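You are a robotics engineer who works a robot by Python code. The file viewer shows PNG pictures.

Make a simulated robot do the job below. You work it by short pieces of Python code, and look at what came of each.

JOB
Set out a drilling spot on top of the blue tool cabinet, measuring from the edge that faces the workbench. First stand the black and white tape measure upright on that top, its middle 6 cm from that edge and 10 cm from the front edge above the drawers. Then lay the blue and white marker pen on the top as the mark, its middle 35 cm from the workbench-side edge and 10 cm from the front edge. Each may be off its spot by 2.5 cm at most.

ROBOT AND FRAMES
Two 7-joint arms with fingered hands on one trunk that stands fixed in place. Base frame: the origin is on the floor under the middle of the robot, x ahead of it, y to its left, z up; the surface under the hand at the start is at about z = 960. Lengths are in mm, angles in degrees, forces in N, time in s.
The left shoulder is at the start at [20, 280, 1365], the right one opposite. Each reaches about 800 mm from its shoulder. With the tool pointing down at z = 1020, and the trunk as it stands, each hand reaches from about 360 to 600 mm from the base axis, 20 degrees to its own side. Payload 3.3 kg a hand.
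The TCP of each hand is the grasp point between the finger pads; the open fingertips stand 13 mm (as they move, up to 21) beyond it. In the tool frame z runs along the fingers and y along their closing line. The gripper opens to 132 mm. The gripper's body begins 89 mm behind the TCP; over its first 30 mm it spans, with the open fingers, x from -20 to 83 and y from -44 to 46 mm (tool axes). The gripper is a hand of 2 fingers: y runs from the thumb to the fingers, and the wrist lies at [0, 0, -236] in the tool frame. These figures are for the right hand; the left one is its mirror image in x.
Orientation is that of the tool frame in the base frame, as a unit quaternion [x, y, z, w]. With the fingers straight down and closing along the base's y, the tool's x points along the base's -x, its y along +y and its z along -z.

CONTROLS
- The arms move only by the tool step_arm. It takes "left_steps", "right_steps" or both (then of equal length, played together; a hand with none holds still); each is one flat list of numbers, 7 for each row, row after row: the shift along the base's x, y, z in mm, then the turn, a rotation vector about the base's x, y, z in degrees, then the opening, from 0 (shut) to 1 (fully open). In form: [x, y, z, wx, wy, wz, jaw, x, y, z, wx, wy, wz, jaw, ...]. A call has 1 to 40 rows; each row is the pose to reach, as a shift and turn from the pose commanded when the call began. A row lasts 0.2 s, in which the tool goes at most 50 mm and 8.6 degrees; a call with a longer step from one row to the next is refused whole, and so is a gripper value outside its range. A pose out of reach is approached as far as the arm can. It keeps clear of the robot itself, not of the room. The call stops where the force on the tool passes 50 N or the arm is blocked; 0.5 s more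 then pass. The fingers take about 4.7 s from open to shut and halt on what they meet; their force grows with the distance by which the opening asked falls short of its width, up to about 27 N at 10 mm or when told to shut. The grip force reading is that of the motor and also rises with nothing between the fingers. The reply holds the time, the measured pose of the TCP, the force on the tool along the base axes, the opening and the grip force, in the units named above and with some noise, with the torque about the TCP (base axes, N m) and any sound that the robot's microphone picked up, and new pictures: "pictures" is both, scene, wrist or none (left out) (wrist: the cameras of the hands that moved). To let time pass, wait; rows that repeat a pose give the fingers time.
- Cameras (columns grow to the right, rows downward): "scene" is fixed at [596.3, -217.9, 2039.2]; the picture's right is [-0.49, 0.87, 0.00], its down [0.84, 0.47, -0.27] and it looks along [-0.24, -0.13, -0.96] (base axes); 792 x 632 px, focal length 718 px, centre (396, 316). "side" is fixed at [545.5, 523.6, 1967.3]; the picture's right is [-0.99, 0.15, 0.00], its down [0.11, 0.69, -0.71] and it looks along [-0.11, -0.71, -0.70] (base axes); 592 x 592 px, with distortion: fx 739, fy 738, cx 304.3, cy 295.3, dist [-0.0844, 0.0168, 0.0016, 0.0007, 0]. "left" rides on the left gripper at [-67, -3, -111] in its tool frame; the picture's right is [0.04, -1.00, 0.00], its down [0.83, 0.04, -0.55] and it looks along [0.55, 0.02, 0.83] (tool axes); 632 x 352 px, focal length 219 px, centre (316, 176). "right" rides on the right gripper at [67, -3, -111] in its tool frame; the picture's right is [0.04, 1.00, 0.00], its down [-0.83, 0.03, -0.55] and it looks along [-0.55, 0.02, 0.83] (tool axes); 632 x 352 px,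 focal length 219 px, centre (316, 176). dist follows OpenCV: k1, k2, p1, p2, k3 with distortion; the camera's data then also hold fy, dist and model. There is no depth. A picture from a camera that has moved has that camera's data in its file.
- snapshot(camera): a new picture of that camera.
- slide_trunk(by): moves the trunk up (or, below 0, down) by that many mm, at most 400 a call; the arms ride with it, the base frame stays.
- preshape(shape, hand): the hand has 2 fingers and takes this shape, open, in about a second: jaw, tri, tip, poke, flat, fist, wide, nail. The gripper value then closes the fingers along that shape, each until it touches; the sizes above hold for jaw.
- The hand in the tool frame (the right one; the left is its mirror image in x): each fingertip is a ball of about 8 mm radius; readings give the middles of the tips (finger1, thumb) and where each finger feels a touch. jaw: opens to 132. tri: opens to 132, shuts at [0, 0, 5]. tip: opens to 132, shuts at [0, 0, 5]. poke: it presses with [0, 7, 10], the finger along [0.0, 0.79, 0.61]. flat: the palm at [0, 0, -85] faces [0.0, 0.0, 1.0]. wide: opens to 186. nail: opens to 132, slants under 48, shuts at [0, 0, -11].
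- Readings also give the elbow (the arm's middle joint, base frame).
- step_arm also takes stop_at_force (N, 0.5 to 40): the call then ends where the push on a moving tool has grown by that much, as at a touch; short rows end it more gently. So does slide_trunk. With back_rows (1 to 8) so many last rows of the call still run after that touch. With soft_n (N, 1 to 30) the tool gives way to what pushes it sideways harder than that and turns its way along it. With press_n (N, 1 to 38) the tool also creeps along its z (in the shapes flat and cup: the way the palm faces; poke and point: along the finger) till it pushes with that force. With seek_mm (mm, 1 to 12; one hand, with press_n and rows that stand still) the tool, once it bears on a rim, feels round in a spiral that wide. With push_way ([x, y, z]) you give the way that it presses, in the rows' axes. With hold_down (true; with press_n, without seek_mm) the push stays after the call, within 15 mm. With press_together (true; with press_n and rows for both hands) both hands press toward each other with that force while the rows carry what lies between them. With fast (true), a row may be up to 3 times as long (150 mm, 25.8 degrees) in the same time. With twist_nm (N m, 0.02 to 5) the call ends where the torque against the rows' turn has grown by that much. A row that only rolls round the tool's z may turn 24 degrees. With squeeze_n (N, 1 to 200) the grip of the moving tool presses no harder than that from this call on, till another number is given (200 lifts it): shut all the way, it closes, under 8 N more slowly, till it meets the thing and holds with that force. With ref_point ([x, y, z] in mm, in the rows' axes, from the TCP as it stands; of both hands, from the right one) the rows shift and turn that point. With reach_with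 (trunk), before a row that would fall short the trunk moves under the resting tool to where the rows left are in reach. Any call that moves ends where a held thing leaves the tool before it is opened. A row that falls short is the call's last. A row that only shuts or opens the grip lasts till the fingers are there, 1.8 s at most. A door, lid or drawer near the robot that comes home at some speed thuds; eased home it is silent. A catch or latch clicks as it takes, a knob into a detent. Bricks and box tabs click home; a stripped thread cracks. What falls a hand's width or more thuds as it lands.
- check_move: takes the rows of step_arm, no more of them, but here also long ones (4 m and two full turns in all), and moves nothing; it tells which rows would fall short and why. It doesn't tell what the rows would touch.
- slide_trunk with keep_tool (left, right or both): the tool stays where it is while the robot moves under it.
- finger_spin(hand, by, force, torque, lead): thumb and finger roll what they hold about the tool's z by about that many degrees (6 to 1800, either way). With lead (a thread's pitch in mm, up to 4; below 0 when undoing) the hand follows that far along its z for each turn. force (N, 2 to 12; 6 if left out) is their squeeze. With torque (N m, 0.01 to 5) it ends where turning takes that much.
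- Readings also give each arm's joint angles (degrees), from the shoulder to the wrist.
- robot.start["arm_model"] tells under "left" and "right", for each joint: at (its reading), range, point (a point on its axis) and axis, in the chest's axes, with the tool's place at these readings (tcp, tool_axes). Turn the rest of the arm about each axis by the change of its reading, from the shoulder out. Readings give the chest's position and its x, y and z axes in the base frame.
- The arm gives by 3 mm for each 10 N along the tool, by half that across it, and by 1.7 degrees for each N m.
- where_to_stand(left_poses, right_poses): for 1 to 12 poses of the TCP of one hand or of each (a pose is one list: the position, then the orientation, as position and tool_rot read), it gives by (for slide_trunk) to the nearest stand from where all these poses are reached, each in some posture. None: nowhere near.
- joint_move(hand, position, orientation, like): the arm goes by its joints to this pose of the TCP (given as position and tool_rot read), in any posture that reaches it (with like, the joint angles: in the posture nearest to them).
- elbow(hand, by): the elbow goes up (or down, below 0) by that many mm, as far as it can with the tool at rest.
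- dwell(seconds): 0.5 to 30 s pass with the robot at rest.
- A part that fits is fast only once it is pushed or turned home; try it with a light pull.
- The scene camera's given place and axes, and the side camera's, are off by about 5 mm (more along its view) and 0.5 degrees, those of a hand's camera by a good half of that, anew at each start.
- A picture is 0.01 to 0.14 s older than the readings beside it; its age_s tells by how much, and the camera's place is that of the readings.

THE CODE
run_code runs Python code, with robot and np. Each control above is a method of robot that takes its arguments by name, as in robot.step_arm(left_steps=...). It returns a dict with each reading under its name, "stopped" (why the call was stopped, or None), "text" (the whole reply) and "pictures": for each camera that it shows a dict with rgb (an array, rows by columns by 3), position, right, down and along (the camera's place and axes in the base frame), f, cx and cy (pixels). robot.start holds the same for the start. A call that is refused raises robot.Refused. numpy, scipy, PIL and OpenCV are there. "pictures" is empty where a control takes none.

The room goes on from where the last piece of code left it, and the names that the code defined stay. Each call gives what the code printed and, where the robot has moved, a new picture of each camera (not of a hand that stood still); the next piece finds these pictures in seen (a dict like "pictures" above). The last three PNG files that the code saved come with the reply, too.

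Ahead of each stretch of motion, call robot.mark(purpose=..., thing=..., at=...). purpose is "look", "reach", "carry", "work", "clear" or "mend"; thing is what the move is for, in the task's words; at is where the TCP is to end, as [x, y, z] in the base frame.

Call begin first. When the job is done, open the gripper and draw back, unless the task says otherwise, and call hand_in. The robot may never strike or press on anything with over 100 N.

Request:
begin()

```text
The code runs in /workdir/runs/start0.
time_s: 0.0
left_position: [280.0, -52.4, 1330.5]
left_tool_rot: [-0.001, 1.0, 0.001, 0.0]
left_wrist_force: [0.2, 0.3, -0.3]
left_wrist_torque: [0.0, -0.01, -0.02]
left_width: 131.9
left_grip_force: 0.0
left_shape: jaw
left_fingertips: [[0.0, 73.8, 5.3], [-0.2, -75.0, 4.6]]
left_joint angles: [160.7, -18.8, -121.5, 79.3, -25.9, 73.1, -54.8]
left_elbow: [123.5, 162.9, 1610.8]
right_position: [348.1, -453.1, 1219.5]
right_tool_rot: [0.0, 1.0, 0.001, 0.0]
right_wrist_force: [-0.2, 0.2, 0.1]
right_wrist_torque: [0.01, 0.01, -0.01]
right_width: 132.2
right_grip_force: 0.1
right_shape: jaw
right_fingertips: [[0.2, 74.2, 4.8], [0.0, -74.3, 5.5]]
right_joint angles: [134.0, -8.7, 112.3, 102.6, 65.4, 38.9, 86.1]
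right_elbow: [238.6, -265.1, 1559.5]
trunk travel left (down, up): [-646.0, 115.0]
chest position: [5.0, -2.6, 1364.6]
chest axes: [[1.0, -0.0002, -0.0051], [0.0002, 1.0, 0.0017], [0.0051, -0.0017, 1.0]]
at 0 s; pictures: scene, right, left, side
```

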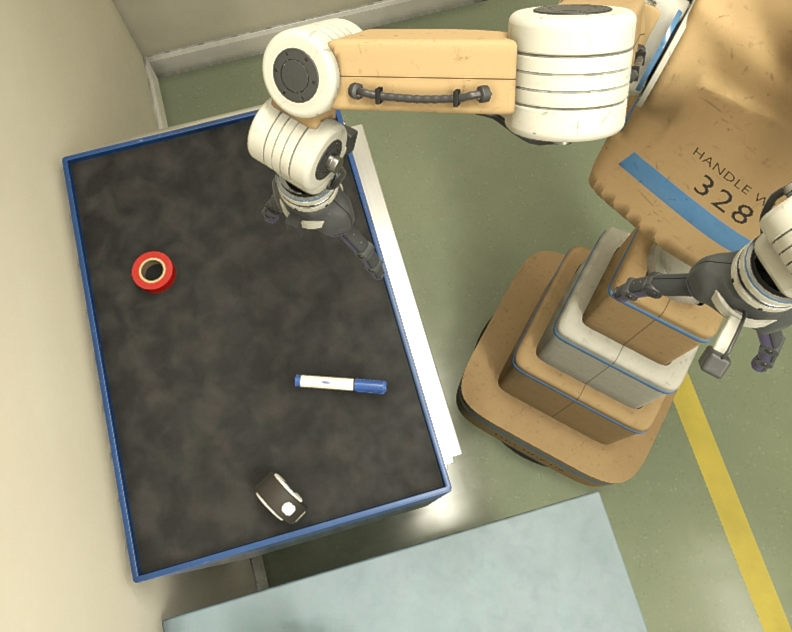

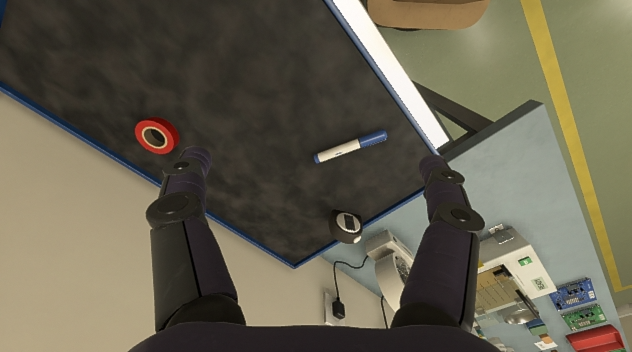

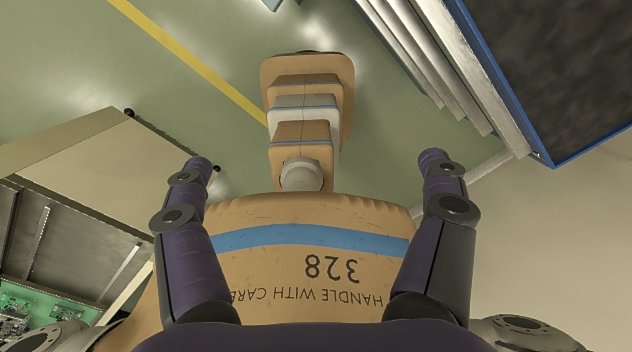

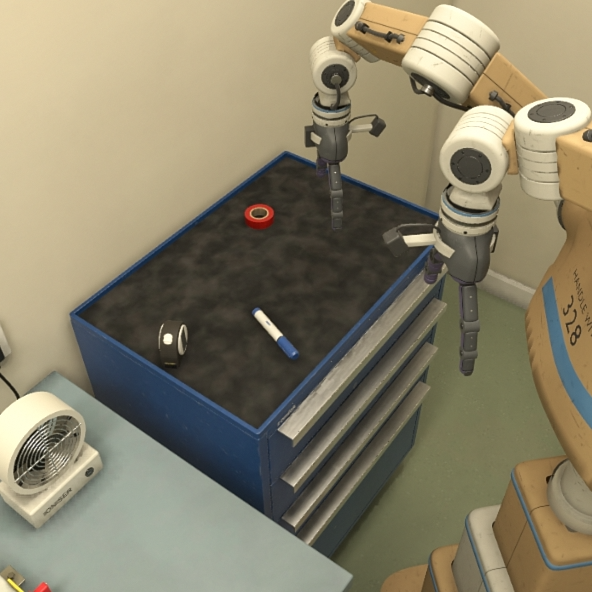

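```python
import numpy as np, cv2
from PIL import Image
S=robot.start
print(S.keys())
for k,v in S['pictures'].items():
    print(k,{a:(b if a!='rgb' else b.shape) for a,b in v.items()})
print(S['arm_model'])
def crop(p,box,sc,name):
    im=Image.fromarray(p['rgb']).crop(box); im=im.resize((im.width*sc,im.height*sc),Image.BICUBIC); im.save(name)
P=S['pictures']
crop(P['scene'],(235,455,335,545),9,'a.png')
crop(P['side'],(130,300,220,390),9,'b.png')
crop(P['right'],(305,190,385,260),10,'c.png')
```

```text
dict_keys(['stopped', 'text', 'time_s', 'left_position', 'left_tool_rot', 'left_wrist_force', 'left_wrist_torque', 'left_width', 'left_grip_force', 'left_shape', 'left_fingertips', 'left_joint angles', 'left_elbow', 'right_position', 'right_tool_rot', 'right_wrist_force', 'right_wrist_torque', 'right_width', 'right_grip_force', 'right_shape', 'right_fingertips', 'right_joint angles', 'right_elbow', 'trunk travel left (down, up)', 'chest position', 'chest axes', 'pictures', 'arm_model'])
scene {'position': array([ 596.3, -217.9, 2039.2]), 'right': array([-0.4873,  0.8733,  0.    ]), 'down': array([ 0.8397,  0.4685, -0.2747]), 'along': array([-0.2398, -0.1338, -0.9615]), 'f': 718.2, 'cx': 396.0, 'cy': 316.0, 'age_s': 0.108, 'rgb': (632, 792, 3)}
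right {'position': array([ 280.5, -454.9, 1331.6]), 'right': array([-4.040e-02,  9.992e-01,  5.000e-04]), 'down': array([0.8327, 0.0334, 0.5527]), 'along': array([ 0.5523,  0.0228, -0.8333]), 'f': 219.3, 'cx': 316.0, 'cy': 176.0, 'age_s': 0.129, 'rgb': (352, 632, 3)}
left {'position': array([ 346. ,  -54.6, 1441.6]), 'right': array([-0.0414, -0.9991, -0.0011]), 'down': array([-0.8333,  0.0339,  0.5519]), 'along': array([-0.5513,  0.0238, -0.834 ]), 'f': 219.3, 'cx': 316.0, 'cy': 176.0, 'age_s': 0.115, 'rgb': (352, 632, 3)}
side {'position': array([ 545.5,  523.6, 1967.3]), 'right': array([-0.9884,  0.1516,  0.    ]), 'down': array([ 0.1062,  0.6921, -0.714 ]), 'along': array([-0.1083, -0.7057, -0.7002]), 'f': 739.0, 'cx': 304.3, 'cy': 295.3, 'fy': 738.0, 'dist': array([-0.0844,  0.0168,  0.0016,  0.0007,  0.    ]), 'model': 'radial', 'age_s': 0.119, 'rgb': (592, 592, 3)}
{'left': {'at': [160.68, -18.78, -121.45, 79.33, -25.89, 73.11, -54.81], 'range': [[-66.0, 170.0], [-23.0, 147.0], [-147.0, 147.0], [2.0, 144.0], [-84.0, 84.0], [-115.0, 115.0], [-172.0, 172.0]], 'point': [[16.0, 216.5, 0.6], [16.0, 282.6, 0.5], [43.1, 254.6, 78.6], [117.8, 166.4, 248.9], [214.1, -7.3, 225.4], [269.6, -46.4, 205.3], [270.0, -46.5, 150.3]], 'axis': [[0.0, -1.0, 0.0017], [-0.9447, 0.0006, 0.3281], [-0.3106, 0.3203, -0.8949], [0.861, 0.4938, -0.122], [-0.2306, 0.1651, -0.9589], [0.5766, 0.817, 0.002], [-0.007, 0.0025, 1.0]], 'slides': [False, False, False, False, False, False, False], 'tcp': [271.3, -47.0, -31.1], 'tool_axes': [[-1.0, 0.0005, -0.007], [0.0005, 1.0, -0.0025], [0.007, -0.0025, -1.0]]}, 'right': {'at': [133.97, -8.66, 112.3, 102.61, 65.43, 38.87, 86.11], 'range': [[-66.0, 170.0], [-23.0, 147.0], [-147.0, 147.0], [2.0, 144.0], [-84.0, 84.0], [-115.0, 115.0], [-172.0, 172.0]], 'point':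 [[16.0, -211.8, 1.3], [16.0, -277.8, 1.4], [78.0, -264.6, 61.6], [232.9, -259.5, 196.9], [294.5, -444.4, 151.5], [339.2, -447.5, 96.8], [339.6, -447.7, 41.8]], 'axis': [[0.0, -1.0, 0.0017], [0.6964, -0.0013, -0.7176], [0.7095, 0.1518, 0.6882], [0.6033, 0.3739, -0.7044], [0.7719, -0.0516, 0.6337], [0.0684, 0.9977, -0.0021], [0.0077, -0.0027, -1.0]], 'slides': [False, False, False, False, False, False, False], 'tcp': [341.0, -448.2, -139.5], 'tool_axes': [[-1.0, 0.0005, -0.0077], [0.0005, 1.0, -0.0027], [0.0077, -0.0027, -1.0]]}}
at 0 s; pictures: a.png, b.png, c.png
```

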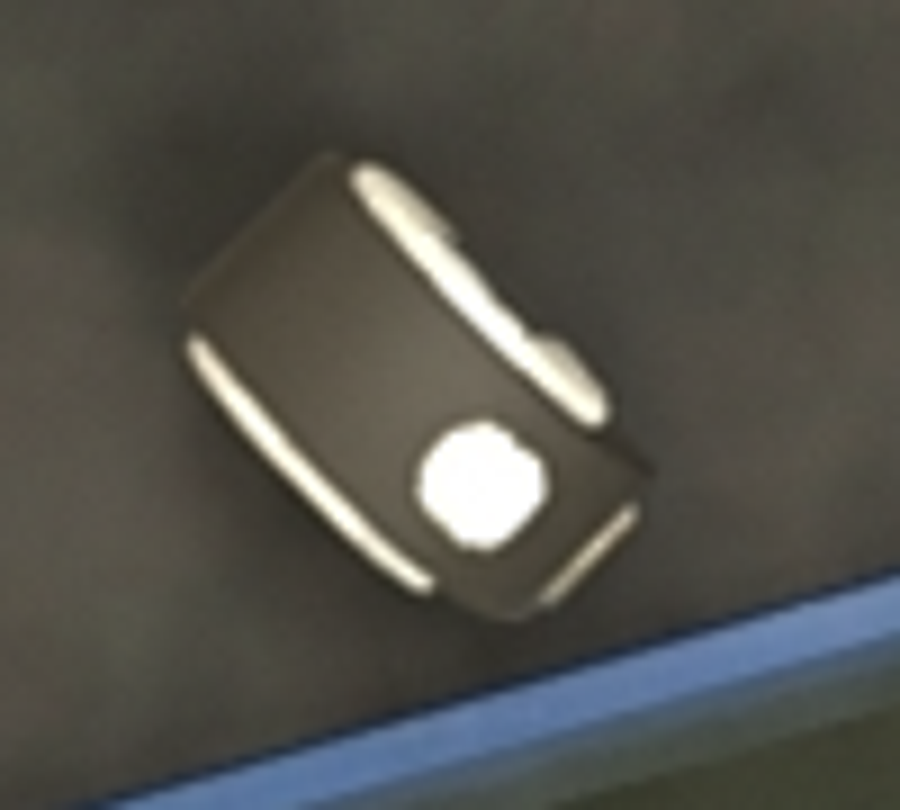

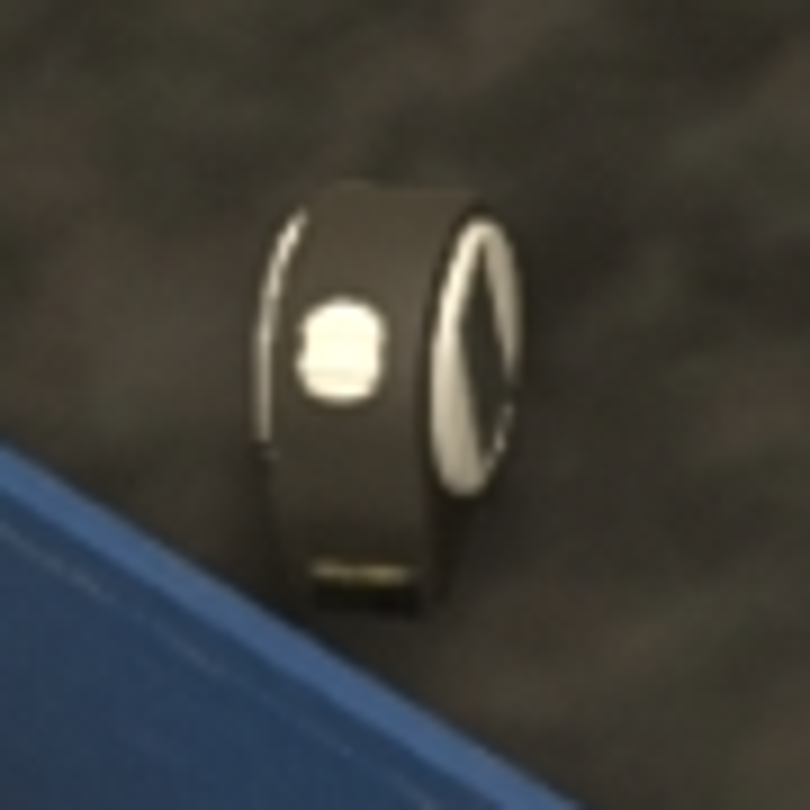

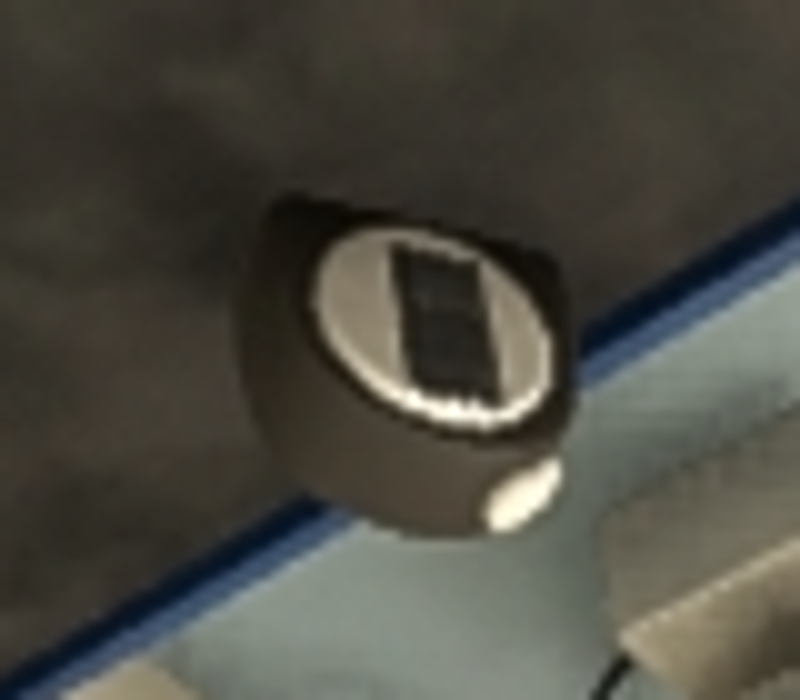

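```python
from PIL import ImageDraw
def tile(p,c,r=16,sc=12):
    x0,y0=int(c[0])-r,int(c[1])-r
    im=Image.fromarray(p['rgb']).crop((x0,y0,x0+2*r,y0+2*r)).resize((2*r*sc,2*r*sc),Image.BICUBIC)
    d=ImageDraw.Draw(im)
    for i in range(2*r):
        if (x0+i)%5==0:
            d.line([(i*sc,0),(i*sc,8)],fill='yellow'); d.text((i*sc+2,8),str(x0+i),fill='yellow')
        if (y0+i)%5==0:
            d.line([(0,i*sc),(8,i*sc)],fill='yellow'); d.text((10,i*sc),str(y0+i),fill='yellow')
    for i in range(2*r):
        for j in range(2*r):
            if (x0+i)%5==0 and (y0+j)%5==0: d.ellipse([i*sc-1,j*sc-1,i*sc+1,j*sc+1],fill='red')
    return im
def sheet(ts,n,name):
    w,h=ts[0].size
    im=Image.new('RGB',(w*n,h*((len(ts)+n-1)//n)))
    for i,t in enumerate(ts): im.paste(t,((i%n)*w,(i//n)*h))
    im.save(name)
sheet([tile(P['scene'],c) for c in [(448,490),(135,579),(65,159)]]+[tile(P['side'],c) for c in [(260,432),(72,316),(286,153)]]+[tile(P['right'],(294,265)),tile(P['left'],(553,165)),tile(P['right'],(440,160))],3,'a.png')
sheet([tile(P['scene'],c) for c in [(300,381),(380,386)]]+[tile(P['side'],c) for c in [(256,313),(293,353)]]+[tile(P['right'],(320,157)),tile(P['right'],(382,137))],2,'b.png')
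```

```text
at 0 s; pictures: a.png, b.png
```

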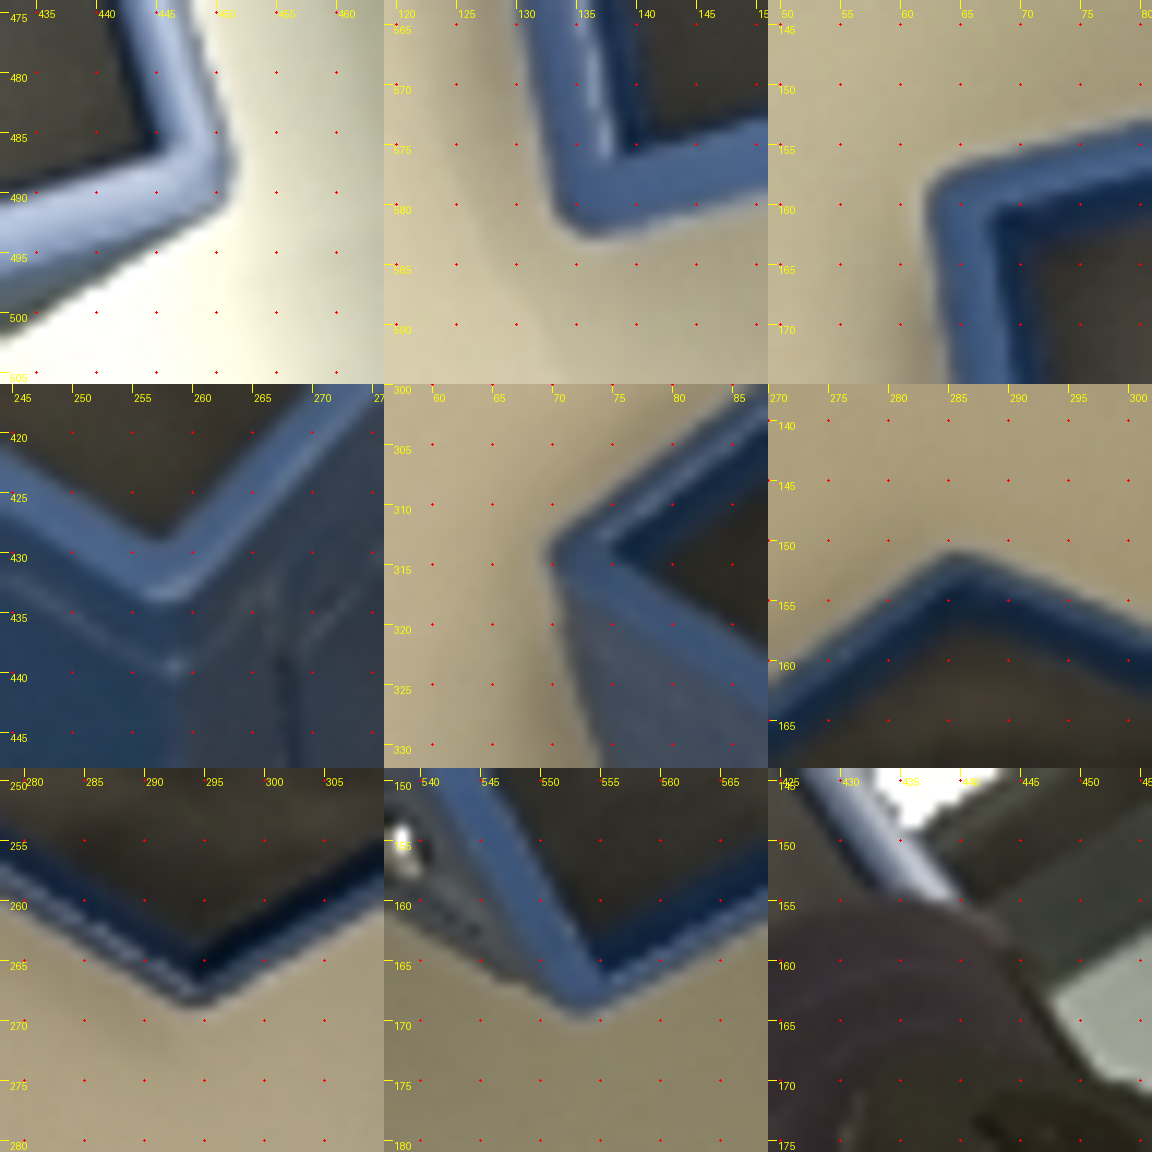

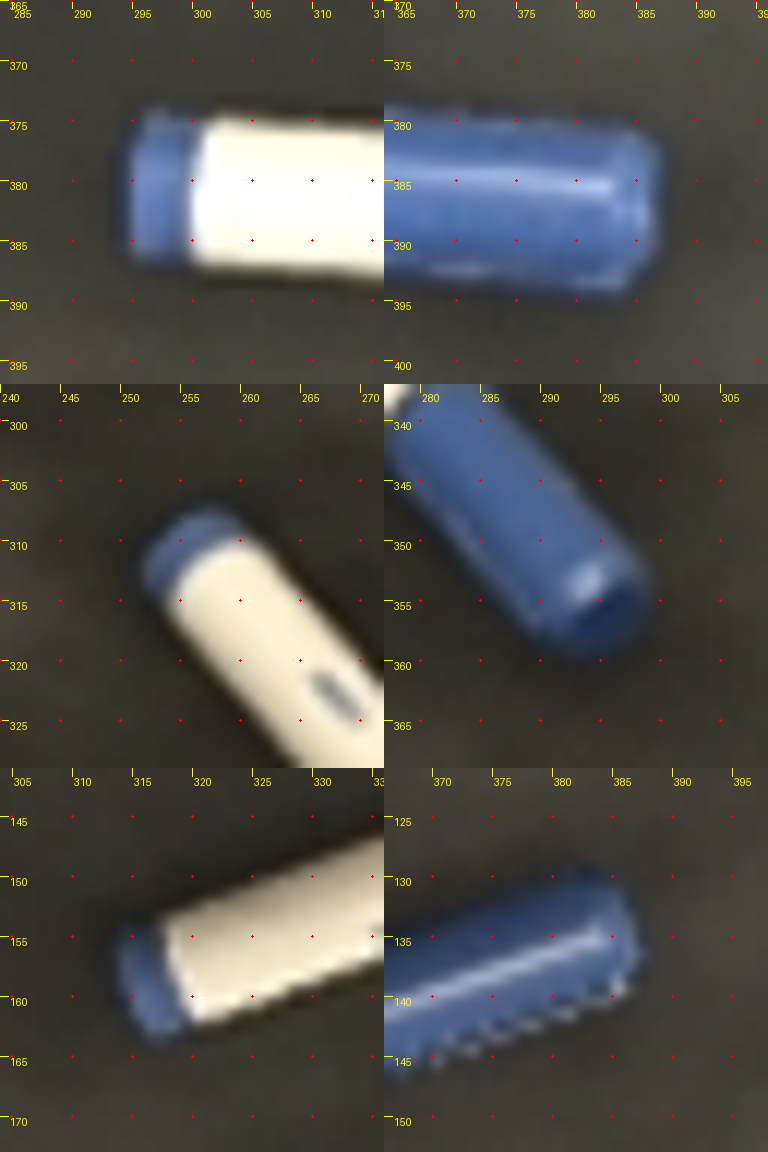

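```python
np.set_printoptions(precision=1,suppress=True)
def ray(p,uv):
    u,v=uv
    if 'dist' in p:
        K=np.array([[p['f'],0,p['cx']],[0,p['fy'],p['cy']],[0,0,1]])
        x,y=cv2.undistortPoints(np.array([[[u,v]]],float),K,np.array(p['dist']))[0,0]
    else: x,y=(u-p['cx'])/p['f'],(v-p['cy'])/p['f']
    d=x*p['right']+y*p['down']+p['along']
    return np.array(p['position'],float),d/np.linalg.norm(d)
def onz(p,uv,z):
    o,d=ray(p,uv); return o+d*(z-o[2])/d[2]
def proj(p,X):
    q=np.array(X,float)-p['position']; c=np.array([q@p['right'],q@p['down'],q@p['along']])
    if 'dist' in p:
        K=np.array([[p['f'],0,p['cx']],[0,p['fy'],p['cy']],[0,0,1]])
        return cv2.projectPoints(c[None],np.zeros(3),np.zeros(3),K,np.array(p['dist']))[0][0,0]
    return np.array([p['cx']+p['f']*c[0]/c[2],p['cy']+p['f']*c[1]/c[2]])
def tri(obs):
    A=np.zeros((3,3));b=np.zeros(3)
    for p,uv in obs:
        o,d=ray(p,uv);M=np.eye(3)-np.outer(d,d);A+=M;b+=M@o
    X=np.linalg.solve(A,b)
    return X,[np.round(proj(p,X)-uv,1) for p,uv in obs]
pts={'FW':{'scene':(451.8,490.5),'side':(257.6,435)},
'BW':{'scene':(133.6,583.3),'side':(69.2,314.8),'right':(294.3,269.5)},
'BF':{'scene':(62,157.8),'side':(285.7,150.5)},
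'FF':{'left':(553.3,170.3)},
'm0':{'scene':(295,380.5),'side':(255,310.8),'right':(314.8,159.3)},
'm1':{'scene':(387,387.3),'side':(295,356),'right':(386.6,134.3)},
'btn':{'scene':(235+482/9,455+486/9),'side':(130+342/9,300+350/9),'right':(305+52.4,190+49.5)},
'red':{'scene':(152.5,270.7),'side':(259.7,213.2),'right':(153.5,136)}}
for k,o in pts.items():
    print(k, tri([(P[c],uv) for c,uv in o.items()]) if len(o)>1 else '')
    for c,uv in o.items(): print('    ',c,onz(P[c],uv,970))
```

```text
FW (array([ 517.7, -168.5,  976.5]), [array([ 0.7, -1.5]), array([-1.5,  0.3])])
     scene [ 519.7 -168.1  970. ]
     side [ 515.1 -173.3  970. ]
BW (array([ 843.5, -496.8,  966.5]), [array([ 3.4, -3. ]), array([-1.8,  1.7]), array([-1.5,  1.3])])
     scene [ 848.3 -497.8  970. ]
     side [ 839.3 -497.2  970. ]
     right [ 831.8 -492.3  970. ]
BF (array([ 361.1, -978.9,  973.3]), [array([ 0.1, -0.4]), array([-0.2,  0.1])])
     scene [ 361.2 -981.1  970. ]
     side [ 359.7 -984.2  970. ]
FF 
     left [  27.1 -642.   970. ]
m0 (array([ 488.9, -451.2,  968. ]), [array([ 1. , -1.9]), array([0.6, 1.9]), array([-1.4,  2.4])])
     scene [ 492.4 -450.5  970. ]
     side [ 489.6 -454.3  970. ]
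     right [ 482.5 -448.8  970. ]
m1 (array([ 430.8, -325.6,  972.1]), [array([ 0.1, -2.3]), array([0.6, 1.7]), array([-0.7,  2.3])])
     scene [ 433.7 -324.1  970. ]
     side [ 431.  -331.4  970. ]
     right [ 427.3 -324.6  970. ]
btn (array([ 649.7, -354.5, 1020.7]), [array([ 1.5, -2.9]), array([-0.5,  2.3]), array([-1.2,  2. ])])
     scene [ 657. -361.  970.]
     side [ 654.2 -407.   970. ]
     right [ 702.6 -336.1  970. ]
red (array([ 449.4, -737.1,  973.5]), [array([ 0.7, -1.7]), array([0.2, 2.2]), array([-2.,  2.])])
     scene [ 451.9 -738.2  970. ]
     side [ 448.5 -749.1  970. ]
     right [ 447.  -734.9  970. ]
at 0 s; pictures: none, as the robot has not moved
```

```python
from scipy.spatial.transform import Rotation as R
def Rdown(yang):
    # tool y (closing line) at angle yang from base x, z down
    y=np.array([np.cos(np.radians(yang)),np.sin(np.radians(yang)),0]);z=np.array([0,0,-1.]);x=np.cross(y,z)
    return R.from_matrix(np.c_[x,y,z])
def tilt(Rt,dirang,a):
    # fingers lean toward horizontal direction dirang by a degrees
    d=np.array([np.cos(np.radians(dirang)),np.sin(np.radians(dirang)),0])
    ax=np.cross([0,0,-1.],d)
    return R.from_rotvec(ax*np.radians(a))*Rt
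for ya in (-17,163,73):
  for a in (0,10,20,30,40):
    Rt=tilt(Rdown(ya),-17,a)
    r=robot.where_to_stand(right_poses=[[640,-372,1000]+list(Rt.as_quat())])
    print(ya,a,r['text'])
for ya in (-17,163,73):
    r=robot.where_to_stand(right_poses=[[546,-281,1000]+list(Rdown(ya).as_quat())]);print(ya,r['text'])
```

```text
-17 0 by: None
-17 10 by: None
-17 20 by: None
-17 30 by: -200.0
-17 40 by: -200.0
163 0 by: None
163 10 by: None
163 20 by: None
163 30 by: -200.0
163 40 by: -200.0
73 0 by: None
73 10 by: None
73 20 by: None
73 30 by: -200.0
73 40 by: -200.0
-17 by: -100.0
163 by: -100.0
73 by: -100.0
at 0 s; pictures: scene, side
```

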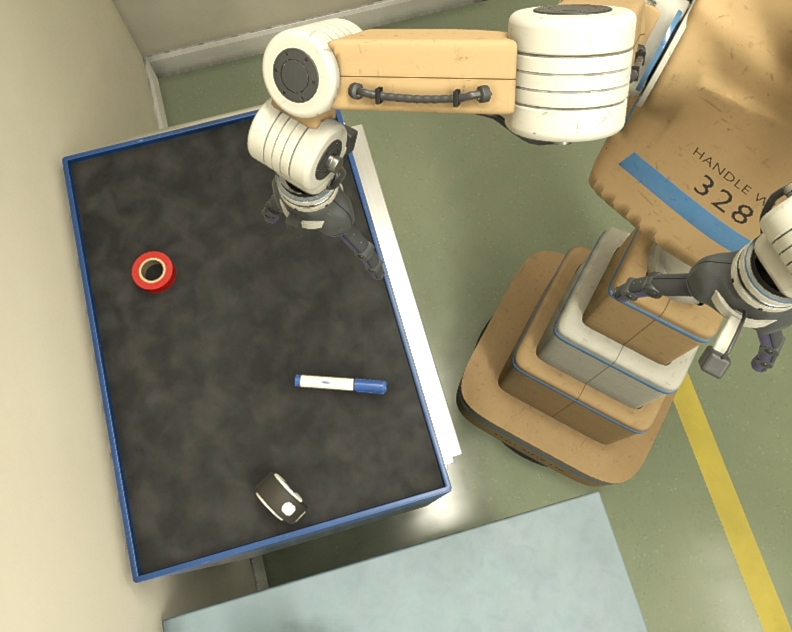

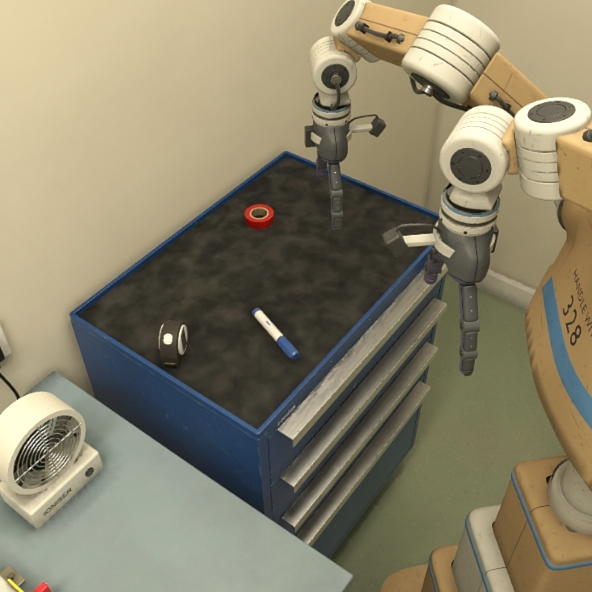

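```python
def avg(cam,n=6):
    ims=[]
    for i in range(n):
        r=robot.snapshot(camera=cam); p=r['pictures'][cam]; ims.append(p['rgb'].astype(float))
    p=dict(p); p['f32']=np.mean(ims,0); p['rgb']=np.clip(p['f32']+.5,0,255).astype(np.uint8); return p
A={c:avg(c,4) for c in ('scene','side','right')}
def gam(p,g=0.55):
    q=dict(p); f=p.get('f32',p['rgb'].astype(float)); q['rgb']=np.clip(255*(f/150)**g*1.2-50,0,255).astype(np.uint8); return q
tile(gam(A['scene']),(282,498),36,13).save('a.png')
tile(gam(A['side']),(173,344),36,13).save('b.png')
tile(gam(A['right']),(346,226),28,16).save('c.png')
```

```text
at 0 s; pictures: a.png, b.png, c.png
```

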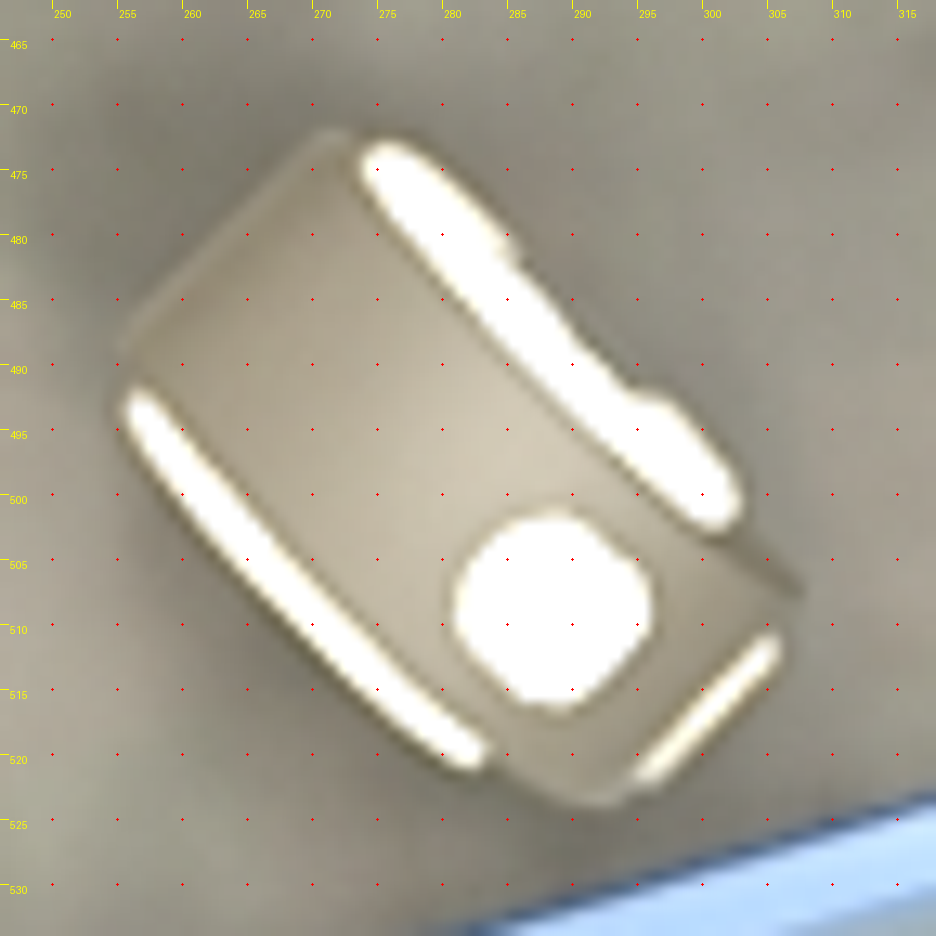

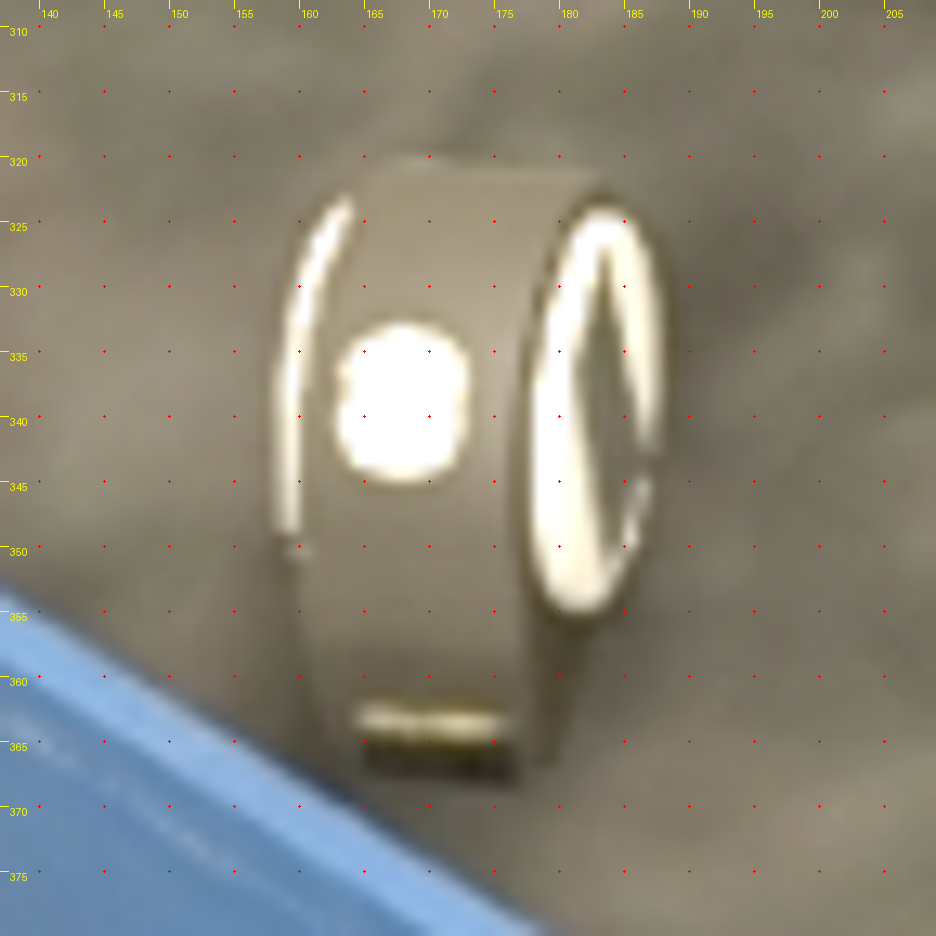

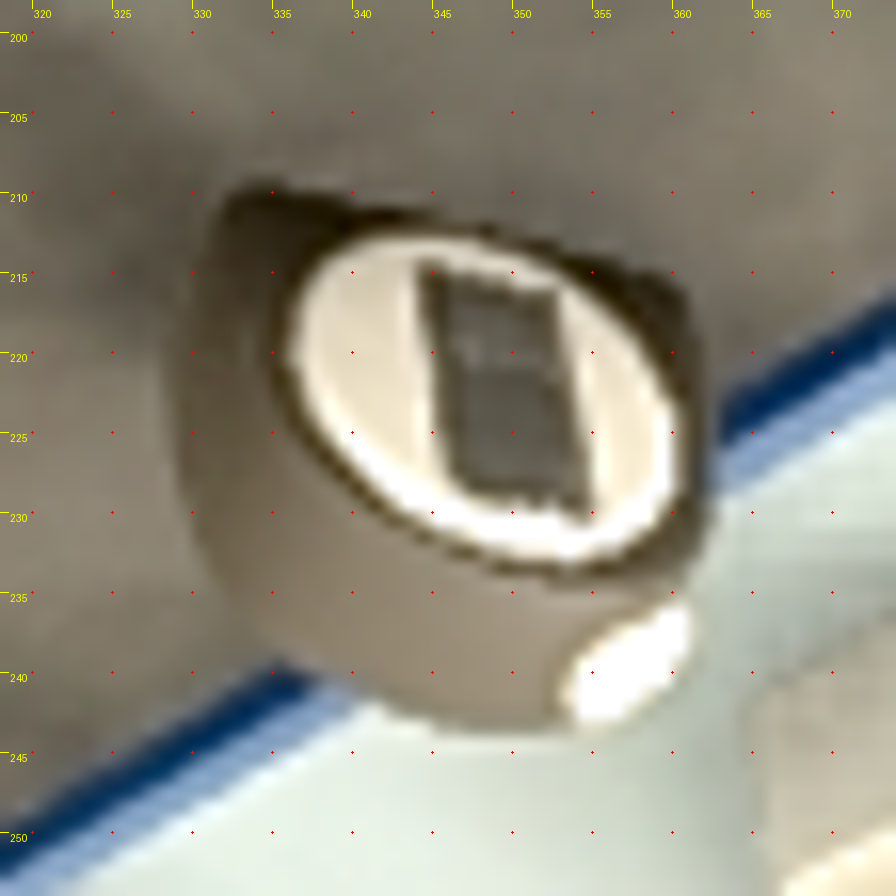

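```python
from scipy.optimize import least_squares
def tips(r,h):
    Rt=R.from_quat(r[h+'_tool_rot']); return np.array(r[h+'_position'])+Rt.apply(np.array(r[h+'_fingertips']))
ts=[]
for c in ('scene','side'):
    for h in ('right','left'):
        for X in tips(S,h):
            uv=proj(A[c],X); print(c,h,X,uv)
            t=tile(gam(A[c],0.7),uv,20,8); d=ImageDraw.Draw(t); q=(uv-(np.array(uv).astype(int)-20))*8
            rr=8*A[c]['f']/((X-A[c]['position'])@A[c]['along'])*8
            d.ellipse([q[0]-rr,q[1]-rr,q[0]+rr,q[1]+rr],outline='cyan'); ts.append(t)
for c in ('right','left'):
    for X in tips(S,c):
        uv=proj(P[c],X); print(c,X,uv)
        t=tile(gam(P[c],0.7),uv,20,8); d=ImageDraw.Draw(t); q=(uv-(np.array(uv).astype(int)-20))*8
        rr=8*P[c]['f']/((X-P[c]['position'])@P[c]['along'])*8
        d.ellipse([q[0]-rr,q[1]-rr,q[0]+rr,q[1]+rr],outline='cyan'); ts.append(t)
sheet(ts,4,'a.png')
crop(gam(A['side'],0.7),(370,190,520,390),5,'b.png')
crop(gam(A['scene'],0.7),(600,220,792,390),5,'c.png')
```

```text
scene right [ 347.9 -378.9 1214.8] [379.9 268.7]
scene right [ 348.1 -527.4 1213.9] [276.1 214.3]
scene left [ 279.9   21.4 1325.3] [753.2 357.8]
scene left [ 280.3 -127.4 1325.8] [619.2 290.2]
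side right [ 347.9 -378.9 1214.8] [340.7 227.9]
side right [ 348.1 -527.4 1213.9] [324.7 175.4]
side left [ 279.9   21.4 1325.3] [469.1 368.2]
side left [ 280.3 -127.4 1325.8] [432.8 279.1]
right [ 347.9 -378.9 1214.8] [433.8 166.6]
right [ 348.1 -527.4 1213.9] [192.7 157.6]
left [ 279.9   21.4 1325.3] [197.5 165.5]
left [ 280.3 -127.4 1325.8] [442.4 156.4]
at 0 s; pictures: a.png, b.png, c.png
```

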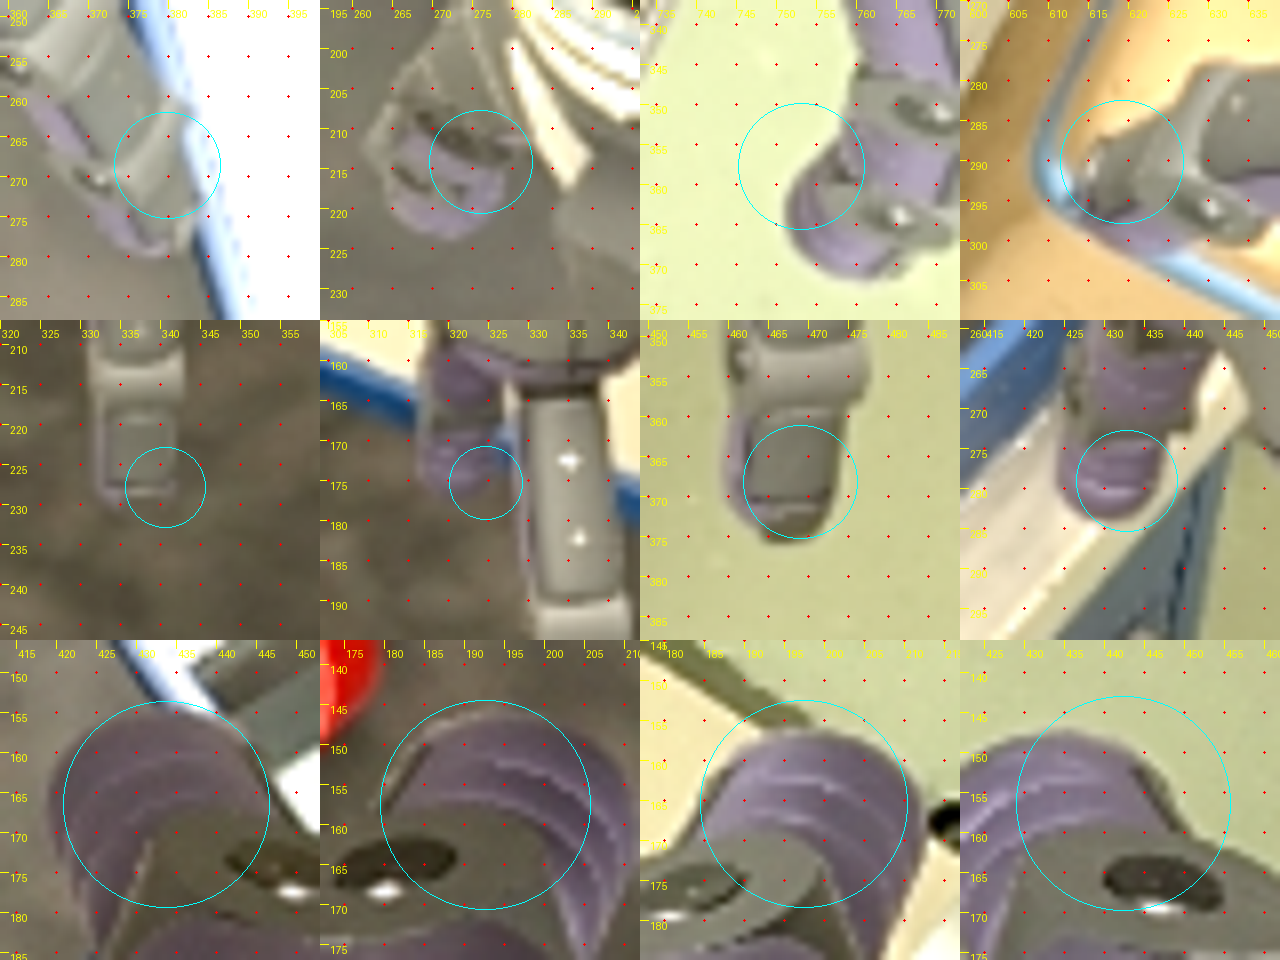

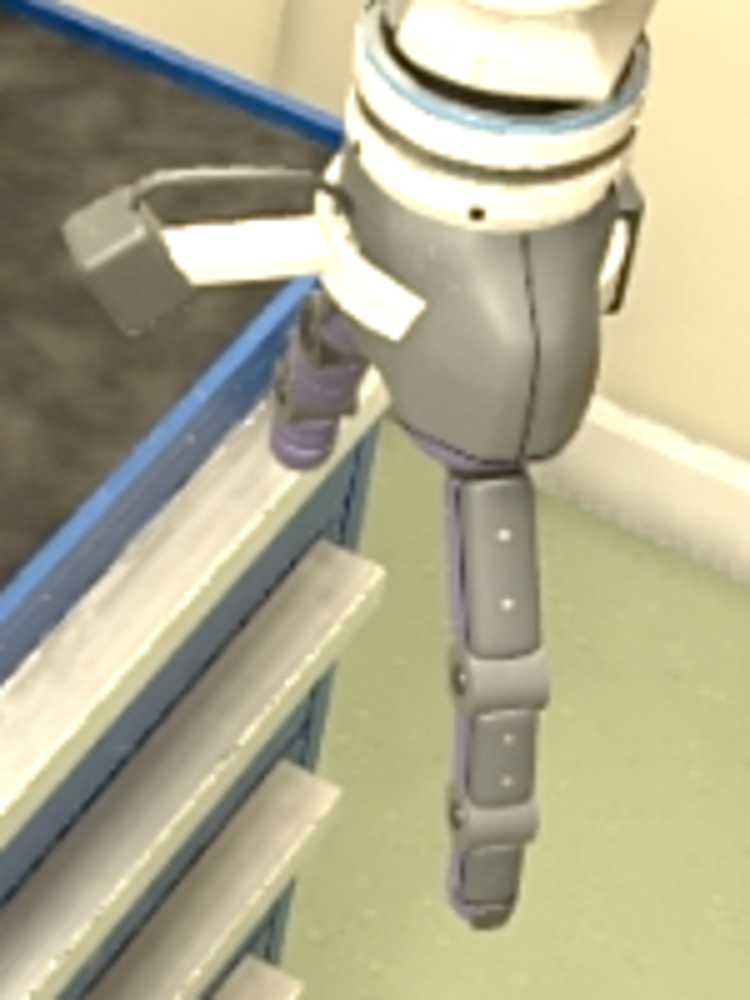

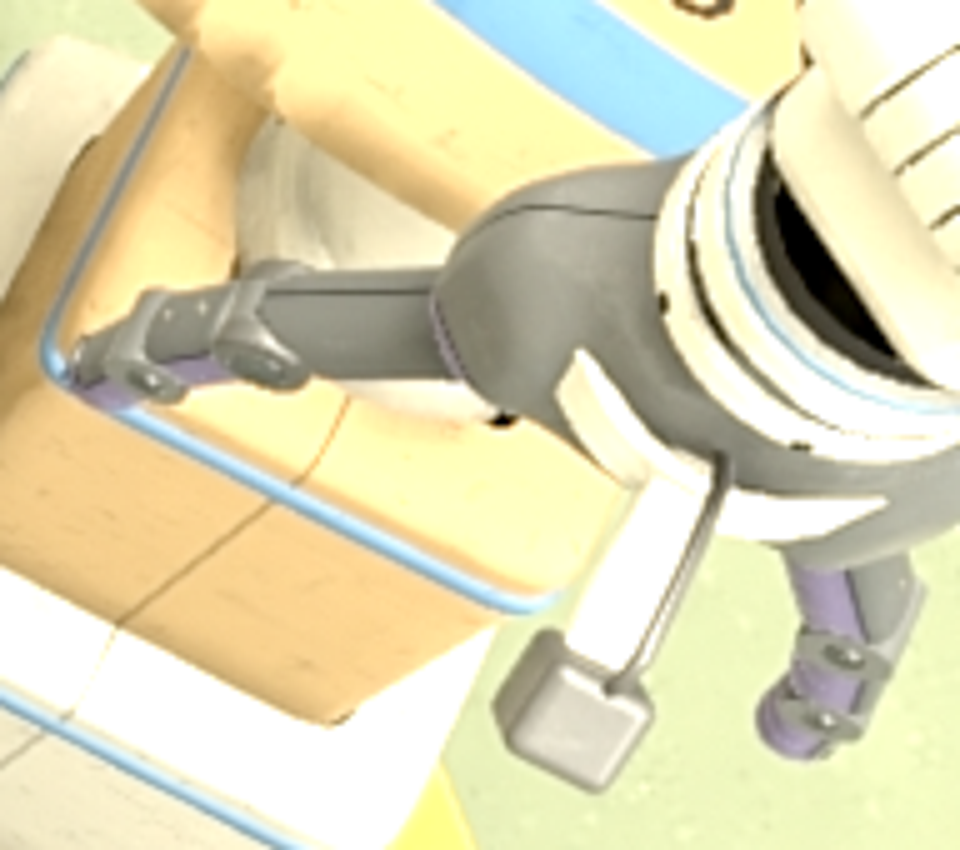

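```python
def adj(p,v):
    q=dict(p); Rr=R.from_rotvec(np.radians(v[3:6]))
    B=np.c_[p['right'],p['down'],p['along']]
    B2=B@Rr.as_matrix()
    q['position']=p['position']+B@v[:3]; q['right'],q['down'],q['along']=B2.T
    return q
anch=[('scene',tips(S,'right')[0],(377.5,273)),('scene',tips(S,'right')[1],(272,217.5)),('scene',tips(S,'left')[0],(758.5,365)),('scene',tips(S,'left')[1],(621.5,294.5)),
('side',tips(S,'right')[0],(336.5,226.5)),('side',tips(S,'right')[1],(321,173)),('side',tips(S,'left')[0],(467,368.3)),('side',tips(S,'left')[1],(430.5,277.5))]
pts['hook']={'scene':(300.5,516.5),'side':(170.3,363.4)}
pts['disc']={'scene':(289.2,487.3),'side':(183.6,339.6),'right':(348.3,222.6)}
cams=['scene','side','right','left']; names=list(pts)
def res(x):
    C={c:adj(P[c],x[6*i:6*i+6]) for i,c in enumerate(cams)}
    X=dict(zip(names,x[24:].reshape(-1,3))); r=[]
    for i,c in enumerate(cams):
        s=np.array([4,4,8,.4,.4,.4]) if i<2 else np.array([2,2,3,.25,.25,.25])
        r+=list(x[6*i:6*i+6]/s)
    for k,o in pts.items():
        for c,uv in o.items(): r+=list((proj(C[c],X[k])-uv)/0.6)
    for c,Y,uv in anch: r+=list((proj(C[c],Y)-uv)/1.2)
    for k in ('BW','BF','FF'): r.append((X[k][2]-X['FW'][2])/.5)
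    r+=list((X['FW']+X['BF']-X['BW']-X['FF'])[:2]/.5)
    a=X['BW']-X['FW'];b=X['FF']-X['FW'];r.append(a@b/np.linalg.norm(b)/.5)
    r.append((X['m0'][2]-X['m1'][2])/1)
    return np.array(r)
x0=np.r_[np.zeros(24),np.concatenate([onz(P[list(o)[0]],list(o.values())[0],975) for o in pts.values()])]
sol=least_squares(res,x0); print(sol.cost,len(sol.fun)-len(x0))
CV={c:sol.x[6*i:6*i+6] for i,c in enumerate(cams)}
for c in cams: print(c,np.round(CV[c],2).tolist())
X=dict(zip(names,sol.x[24:].reshape(-1,3)))
sd=np.sqrt(np.diag(np.linalg.inv(sol.jac.T@sol.jac)))[24:].reshape(-1,3)
for k,s in zip(names,sd): print(k,X[k],s)
eu=X['FF']-X['FW'];ev=X['BW']-X['FW'];print(np.linalg.norm(eu),np.linalg.norm(ev));eu/=np.linalg.norm(eu);ev/=np.linalg.norm(ev)
T1=X['FW']+60*eu+100*ev;T2=X['FW']+350*eu+100*ev;print(T1,T2,eu.tolist(),ev.tolist())
```

```text
10.55352761202193 43
scene [0.08, -1.65, 15.59, 0.29, 0.16, -0.02]
side [0.52, -2.25, 3.56, -0.21, 0.24, 0.14]
right [-0.32, 0.02, -1.09, 0.02, -0.12, 0.04]
left [0.73, -0.44, -1.83, 0.07, 0.25, -0.07]
FW [ 509.7 -171.5  969.1] [1.3 1.2 2.9]
BW [ 833.  -496.2  969.1] [2.  2.  2.9]
BF [ 352.1 -974.9  969.2] [1.9 3.8 3. ]
FF [  28.8 -650.1  969.1] [2.2 3.4 2.9]
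m0 [ 482.6 -449.8  971. ] [1.2 1.5 2.4]
m1 [ 425.6 -325.9  971.6] [1.2 1.2 2.4]
btn [ 642.1 -354.8 1022.5] [1.4 1.4 2.6]
red [ 442.8 -730.5  978.4] [1.4 2.8 3.4]
hook [ 645.  -341.3  973.9] [1.5 1.6 3.3]
disc [ 618.  -372.9  997.2] [1.4 1.4 2.7]
678.4978497375183 458.1636796003831
[ 537.7 -284.7  969.1] [ 332.2 -489.3  969.1] [-0.7087451386091205, -0.705464617749736, -4.001446527768501e-05] [0.7055119988970585, -0.7086979698669577, -8.317890254632019e-05]
at 0 s; pictures: none, as the robot has not moved
```

```python
C={c:adj(P[c],CV[c]) for c in cams}
for n,uv,z in [('back far',(255.3,488.7),997),('back near',(271.5,472.3),997),('front far',(292,524.3),990),('front near',(307.7,507.5),965),('fard0',(256,492.5),997),('fard1',(283,521),997),('neard0',(274.8,473.5),997),('neard1',(302.2,502.3),997)]:
    print(n,onz(C['scene'],uv,z))
print(onz(C['right'],(333,209.5),961),onz(C['right'],(360.5,215.5),961),onz(C['side'],(179.5,367),961))
def rows_to(cur_p,cur_R,way,jaw=None,mm=40,deg=7.5):
    # way: list of (pos,Rot,jaw)
    out=[];p0=np.array(cur_p,float);R0=cur_R;j0=jaw
    for p1,R1,j1 in way:
        p1=np.array(p1,float);rv=(R1*R0.inv()).as_rotvec()
        n=max(1,int(np.ceil(max(np.linalg.norm(p1-p0)/mm,np.degrees(np.linalg.norm(rv))/deg))))
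        for i in range(1,n+1):
            t=i/n;Rt=R.from_rotvec(rv*t)*R0
            out+=list(p0+(p1-p0)*t-cur_p)+list(np.degrees((Rt*cur_R.inv()).as_rotvec()))+[j1 if j0 is None else j0+(j1-j0)*t]
        p0,R0=p1,R1;j0=None if j0 is None else j1
    return [float(v) for v in out]
cp=np.array(S['right_position']);cR=R.from_quat(S['right_tool_rot'])
def one(p,Rt,j=1): return [float(v) for v in list(np.array(p)-cp)+list(np.degrees((Rt*cR.inv()).as_rotvec()))+[j]]
for a in (22,26,30,35,40,45):
  for dz in (0,100,150,200):
    Rt=tilt(Rdown(73),-17,a)
    r=robot.check_move(right_steps=one([635,-378,990+dz],Rt))
    print(a,dz,r['text'].replace('\n',' | '))
```

```text
back far [ 642.7 -412.9  997. ]
back near [ 612.8 -405.   997. ]
front far [ 659.  -344.3  990. ]
front near [ 630.1 -339.7  965. ]
fard0 [ 646.6 -409.3  997. ]
fard1 [ 660.8 -356.5  997. ]
neard0 [ 611.9 -400.1  997. ]
neard1 [ 626.6 -346.4  997. ]
[ 615.3 -404.1  961. ] [ 631.3 -339.1  961. ] [ 630.2 -341.6  961. ]
22 0 right hand would fall short: row 1 (row 1: joint 3 at its end (1 is at the shoulder); short by 4.0 mm and 0.0 degrees; another posture of the arm reaches the last pose; with reach_with the robot looks for a place from which the rows are in reach) | right fingertips at the last pose, as now bent (base frame): [[657.0, -306.0, 987.0], [614.0, -447.0, 987.0]]
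22 100 every row is in reach | right fingertips at the last pose, as now bent (base frame): [[657.0, -306.0, 1087.0], [614.0, -447.0, 1087.0]]
22 150 every row is in reach | right fingertips at the last pose, as now bent (base frame): [[657.0, -306.0, 1137.0], [614.0, -447.0, 1137.0]]
22 200 every row is in reach | right fingertips at the last pose, as now bent (base frame): [[657.0, -306.0, 1187.0], [614.0, -447.0, 1187.0]]
26 0 every row is in reach | right fingertips at the last pose, as now bent (base frame): [[658.0, -306.0, 987.0], [614.0, -447.0, 988.0]]
26 100 every row is in reach | right fingertips at the last pose, as now bent (base frame): [[658.0, -306.0, 1087.0], [614.0, -447.0, 1088.0]]
26 150 every row is in reach | right fingertips at the last pose, as now bent (base frame): [[658.0, -306.0, 1137.0], [614.0, -447.0, 1138.0]]
26 200 every row is in reach | right fingertips at the last pose, as now bent (base frame): [[658.0, -306.0, 1187.0], [614.0, -447.0, 1188.0]]
30 0 every row is in reach | right fingertips at the last pose, as now bent (base frame): [[658.0, -306.0, 987.0], [614.0, -447.0, 988.0]]
30 100 every row is in reach | right fingertips at the last pose, as now bent (base frame): [[658.0, -306.0, 1087.0], [614.0, -447.0, 1088.0]]
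30 150 every row is in reach | right fingertips at the last pose, as now bent (base frame): [[658.0, -306.0, 1137.0], [614.0, -447.0, 1138.0]]
30 200 every row is in reach | right fingertips at the last pose, as now bent (base frame): [[658.0, -306.0, 1187.0], [614.0, -447.0, 1188.0]]
35 0 every row is in reach | right fingertips at the last pose, as now bent (base frame): [[658.0, -306.0, 988.0], [615.0, -448.0, 988.0]]
35 100 every row is in reach | right fingertips at the last pose, as now bent (base frame): [[658.0, -306.0, 1088.0], [615.0, -448.0, 1088.0]]
35 150 every row is in reach | right fingertips at the last pose, as now bent (base frame): [[658.0, -306.0, 1138.0], [615.0, -448.0, 1138.0]]
35 200 every row is in reach | right fingertips at the last pose, as now bent (base frame): [[658.0, -306.0, 1188.0], [615.0, -448.0, 1188.0]]
40 0 every row is in reach | right fingertips at the last pose, as now bent (base frame): [[659.0, -306.0, 988.0], [615.0, -448.0, 988.0]]
40 100 every row is in reach | right fingertips at the last pose, as now bent (base frame): [[659.0, -306.0, 1088.0], [615.0, -448.0, 1088.0]]
40 150 every row is in reach | right fingertips at the last pose, as now bent (base frame): [[659.0, -306.0, 1138.0], [615.0, -448.0, 1138.0]]
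40 200 every row is in reach | right fingertips at the last pose, as now bent (base frame): [[659.0, -306.0, 1188.0], [615.0, -448.0, 1188.0]]
45 0 every row is in reach | right fingertips at the last pose, as now bent (base frame): [[659.0, -306.0, 988.0], [615.0, -448.0, 988.0]]
45 100 every row is in reach | right fingertips at the last pose, as now bent (base frame): [[659.0, -306.0, 1088.0], [615.0, -448.0, 1088.0]]
45 150 every row is in reach | right fingertips at the last pose, as now bent (base frame): [[659.0, -306.0, 1138.0], [615.0, -448.0, 1138.0]]
45 200 every row is in reach | right fingertips at the last pose, as now bent (base frame): [[659.0, -306.0, 1188.0], [615.0, -448.0, 1188.0]]
at 0 s; pictures: scene, side
```

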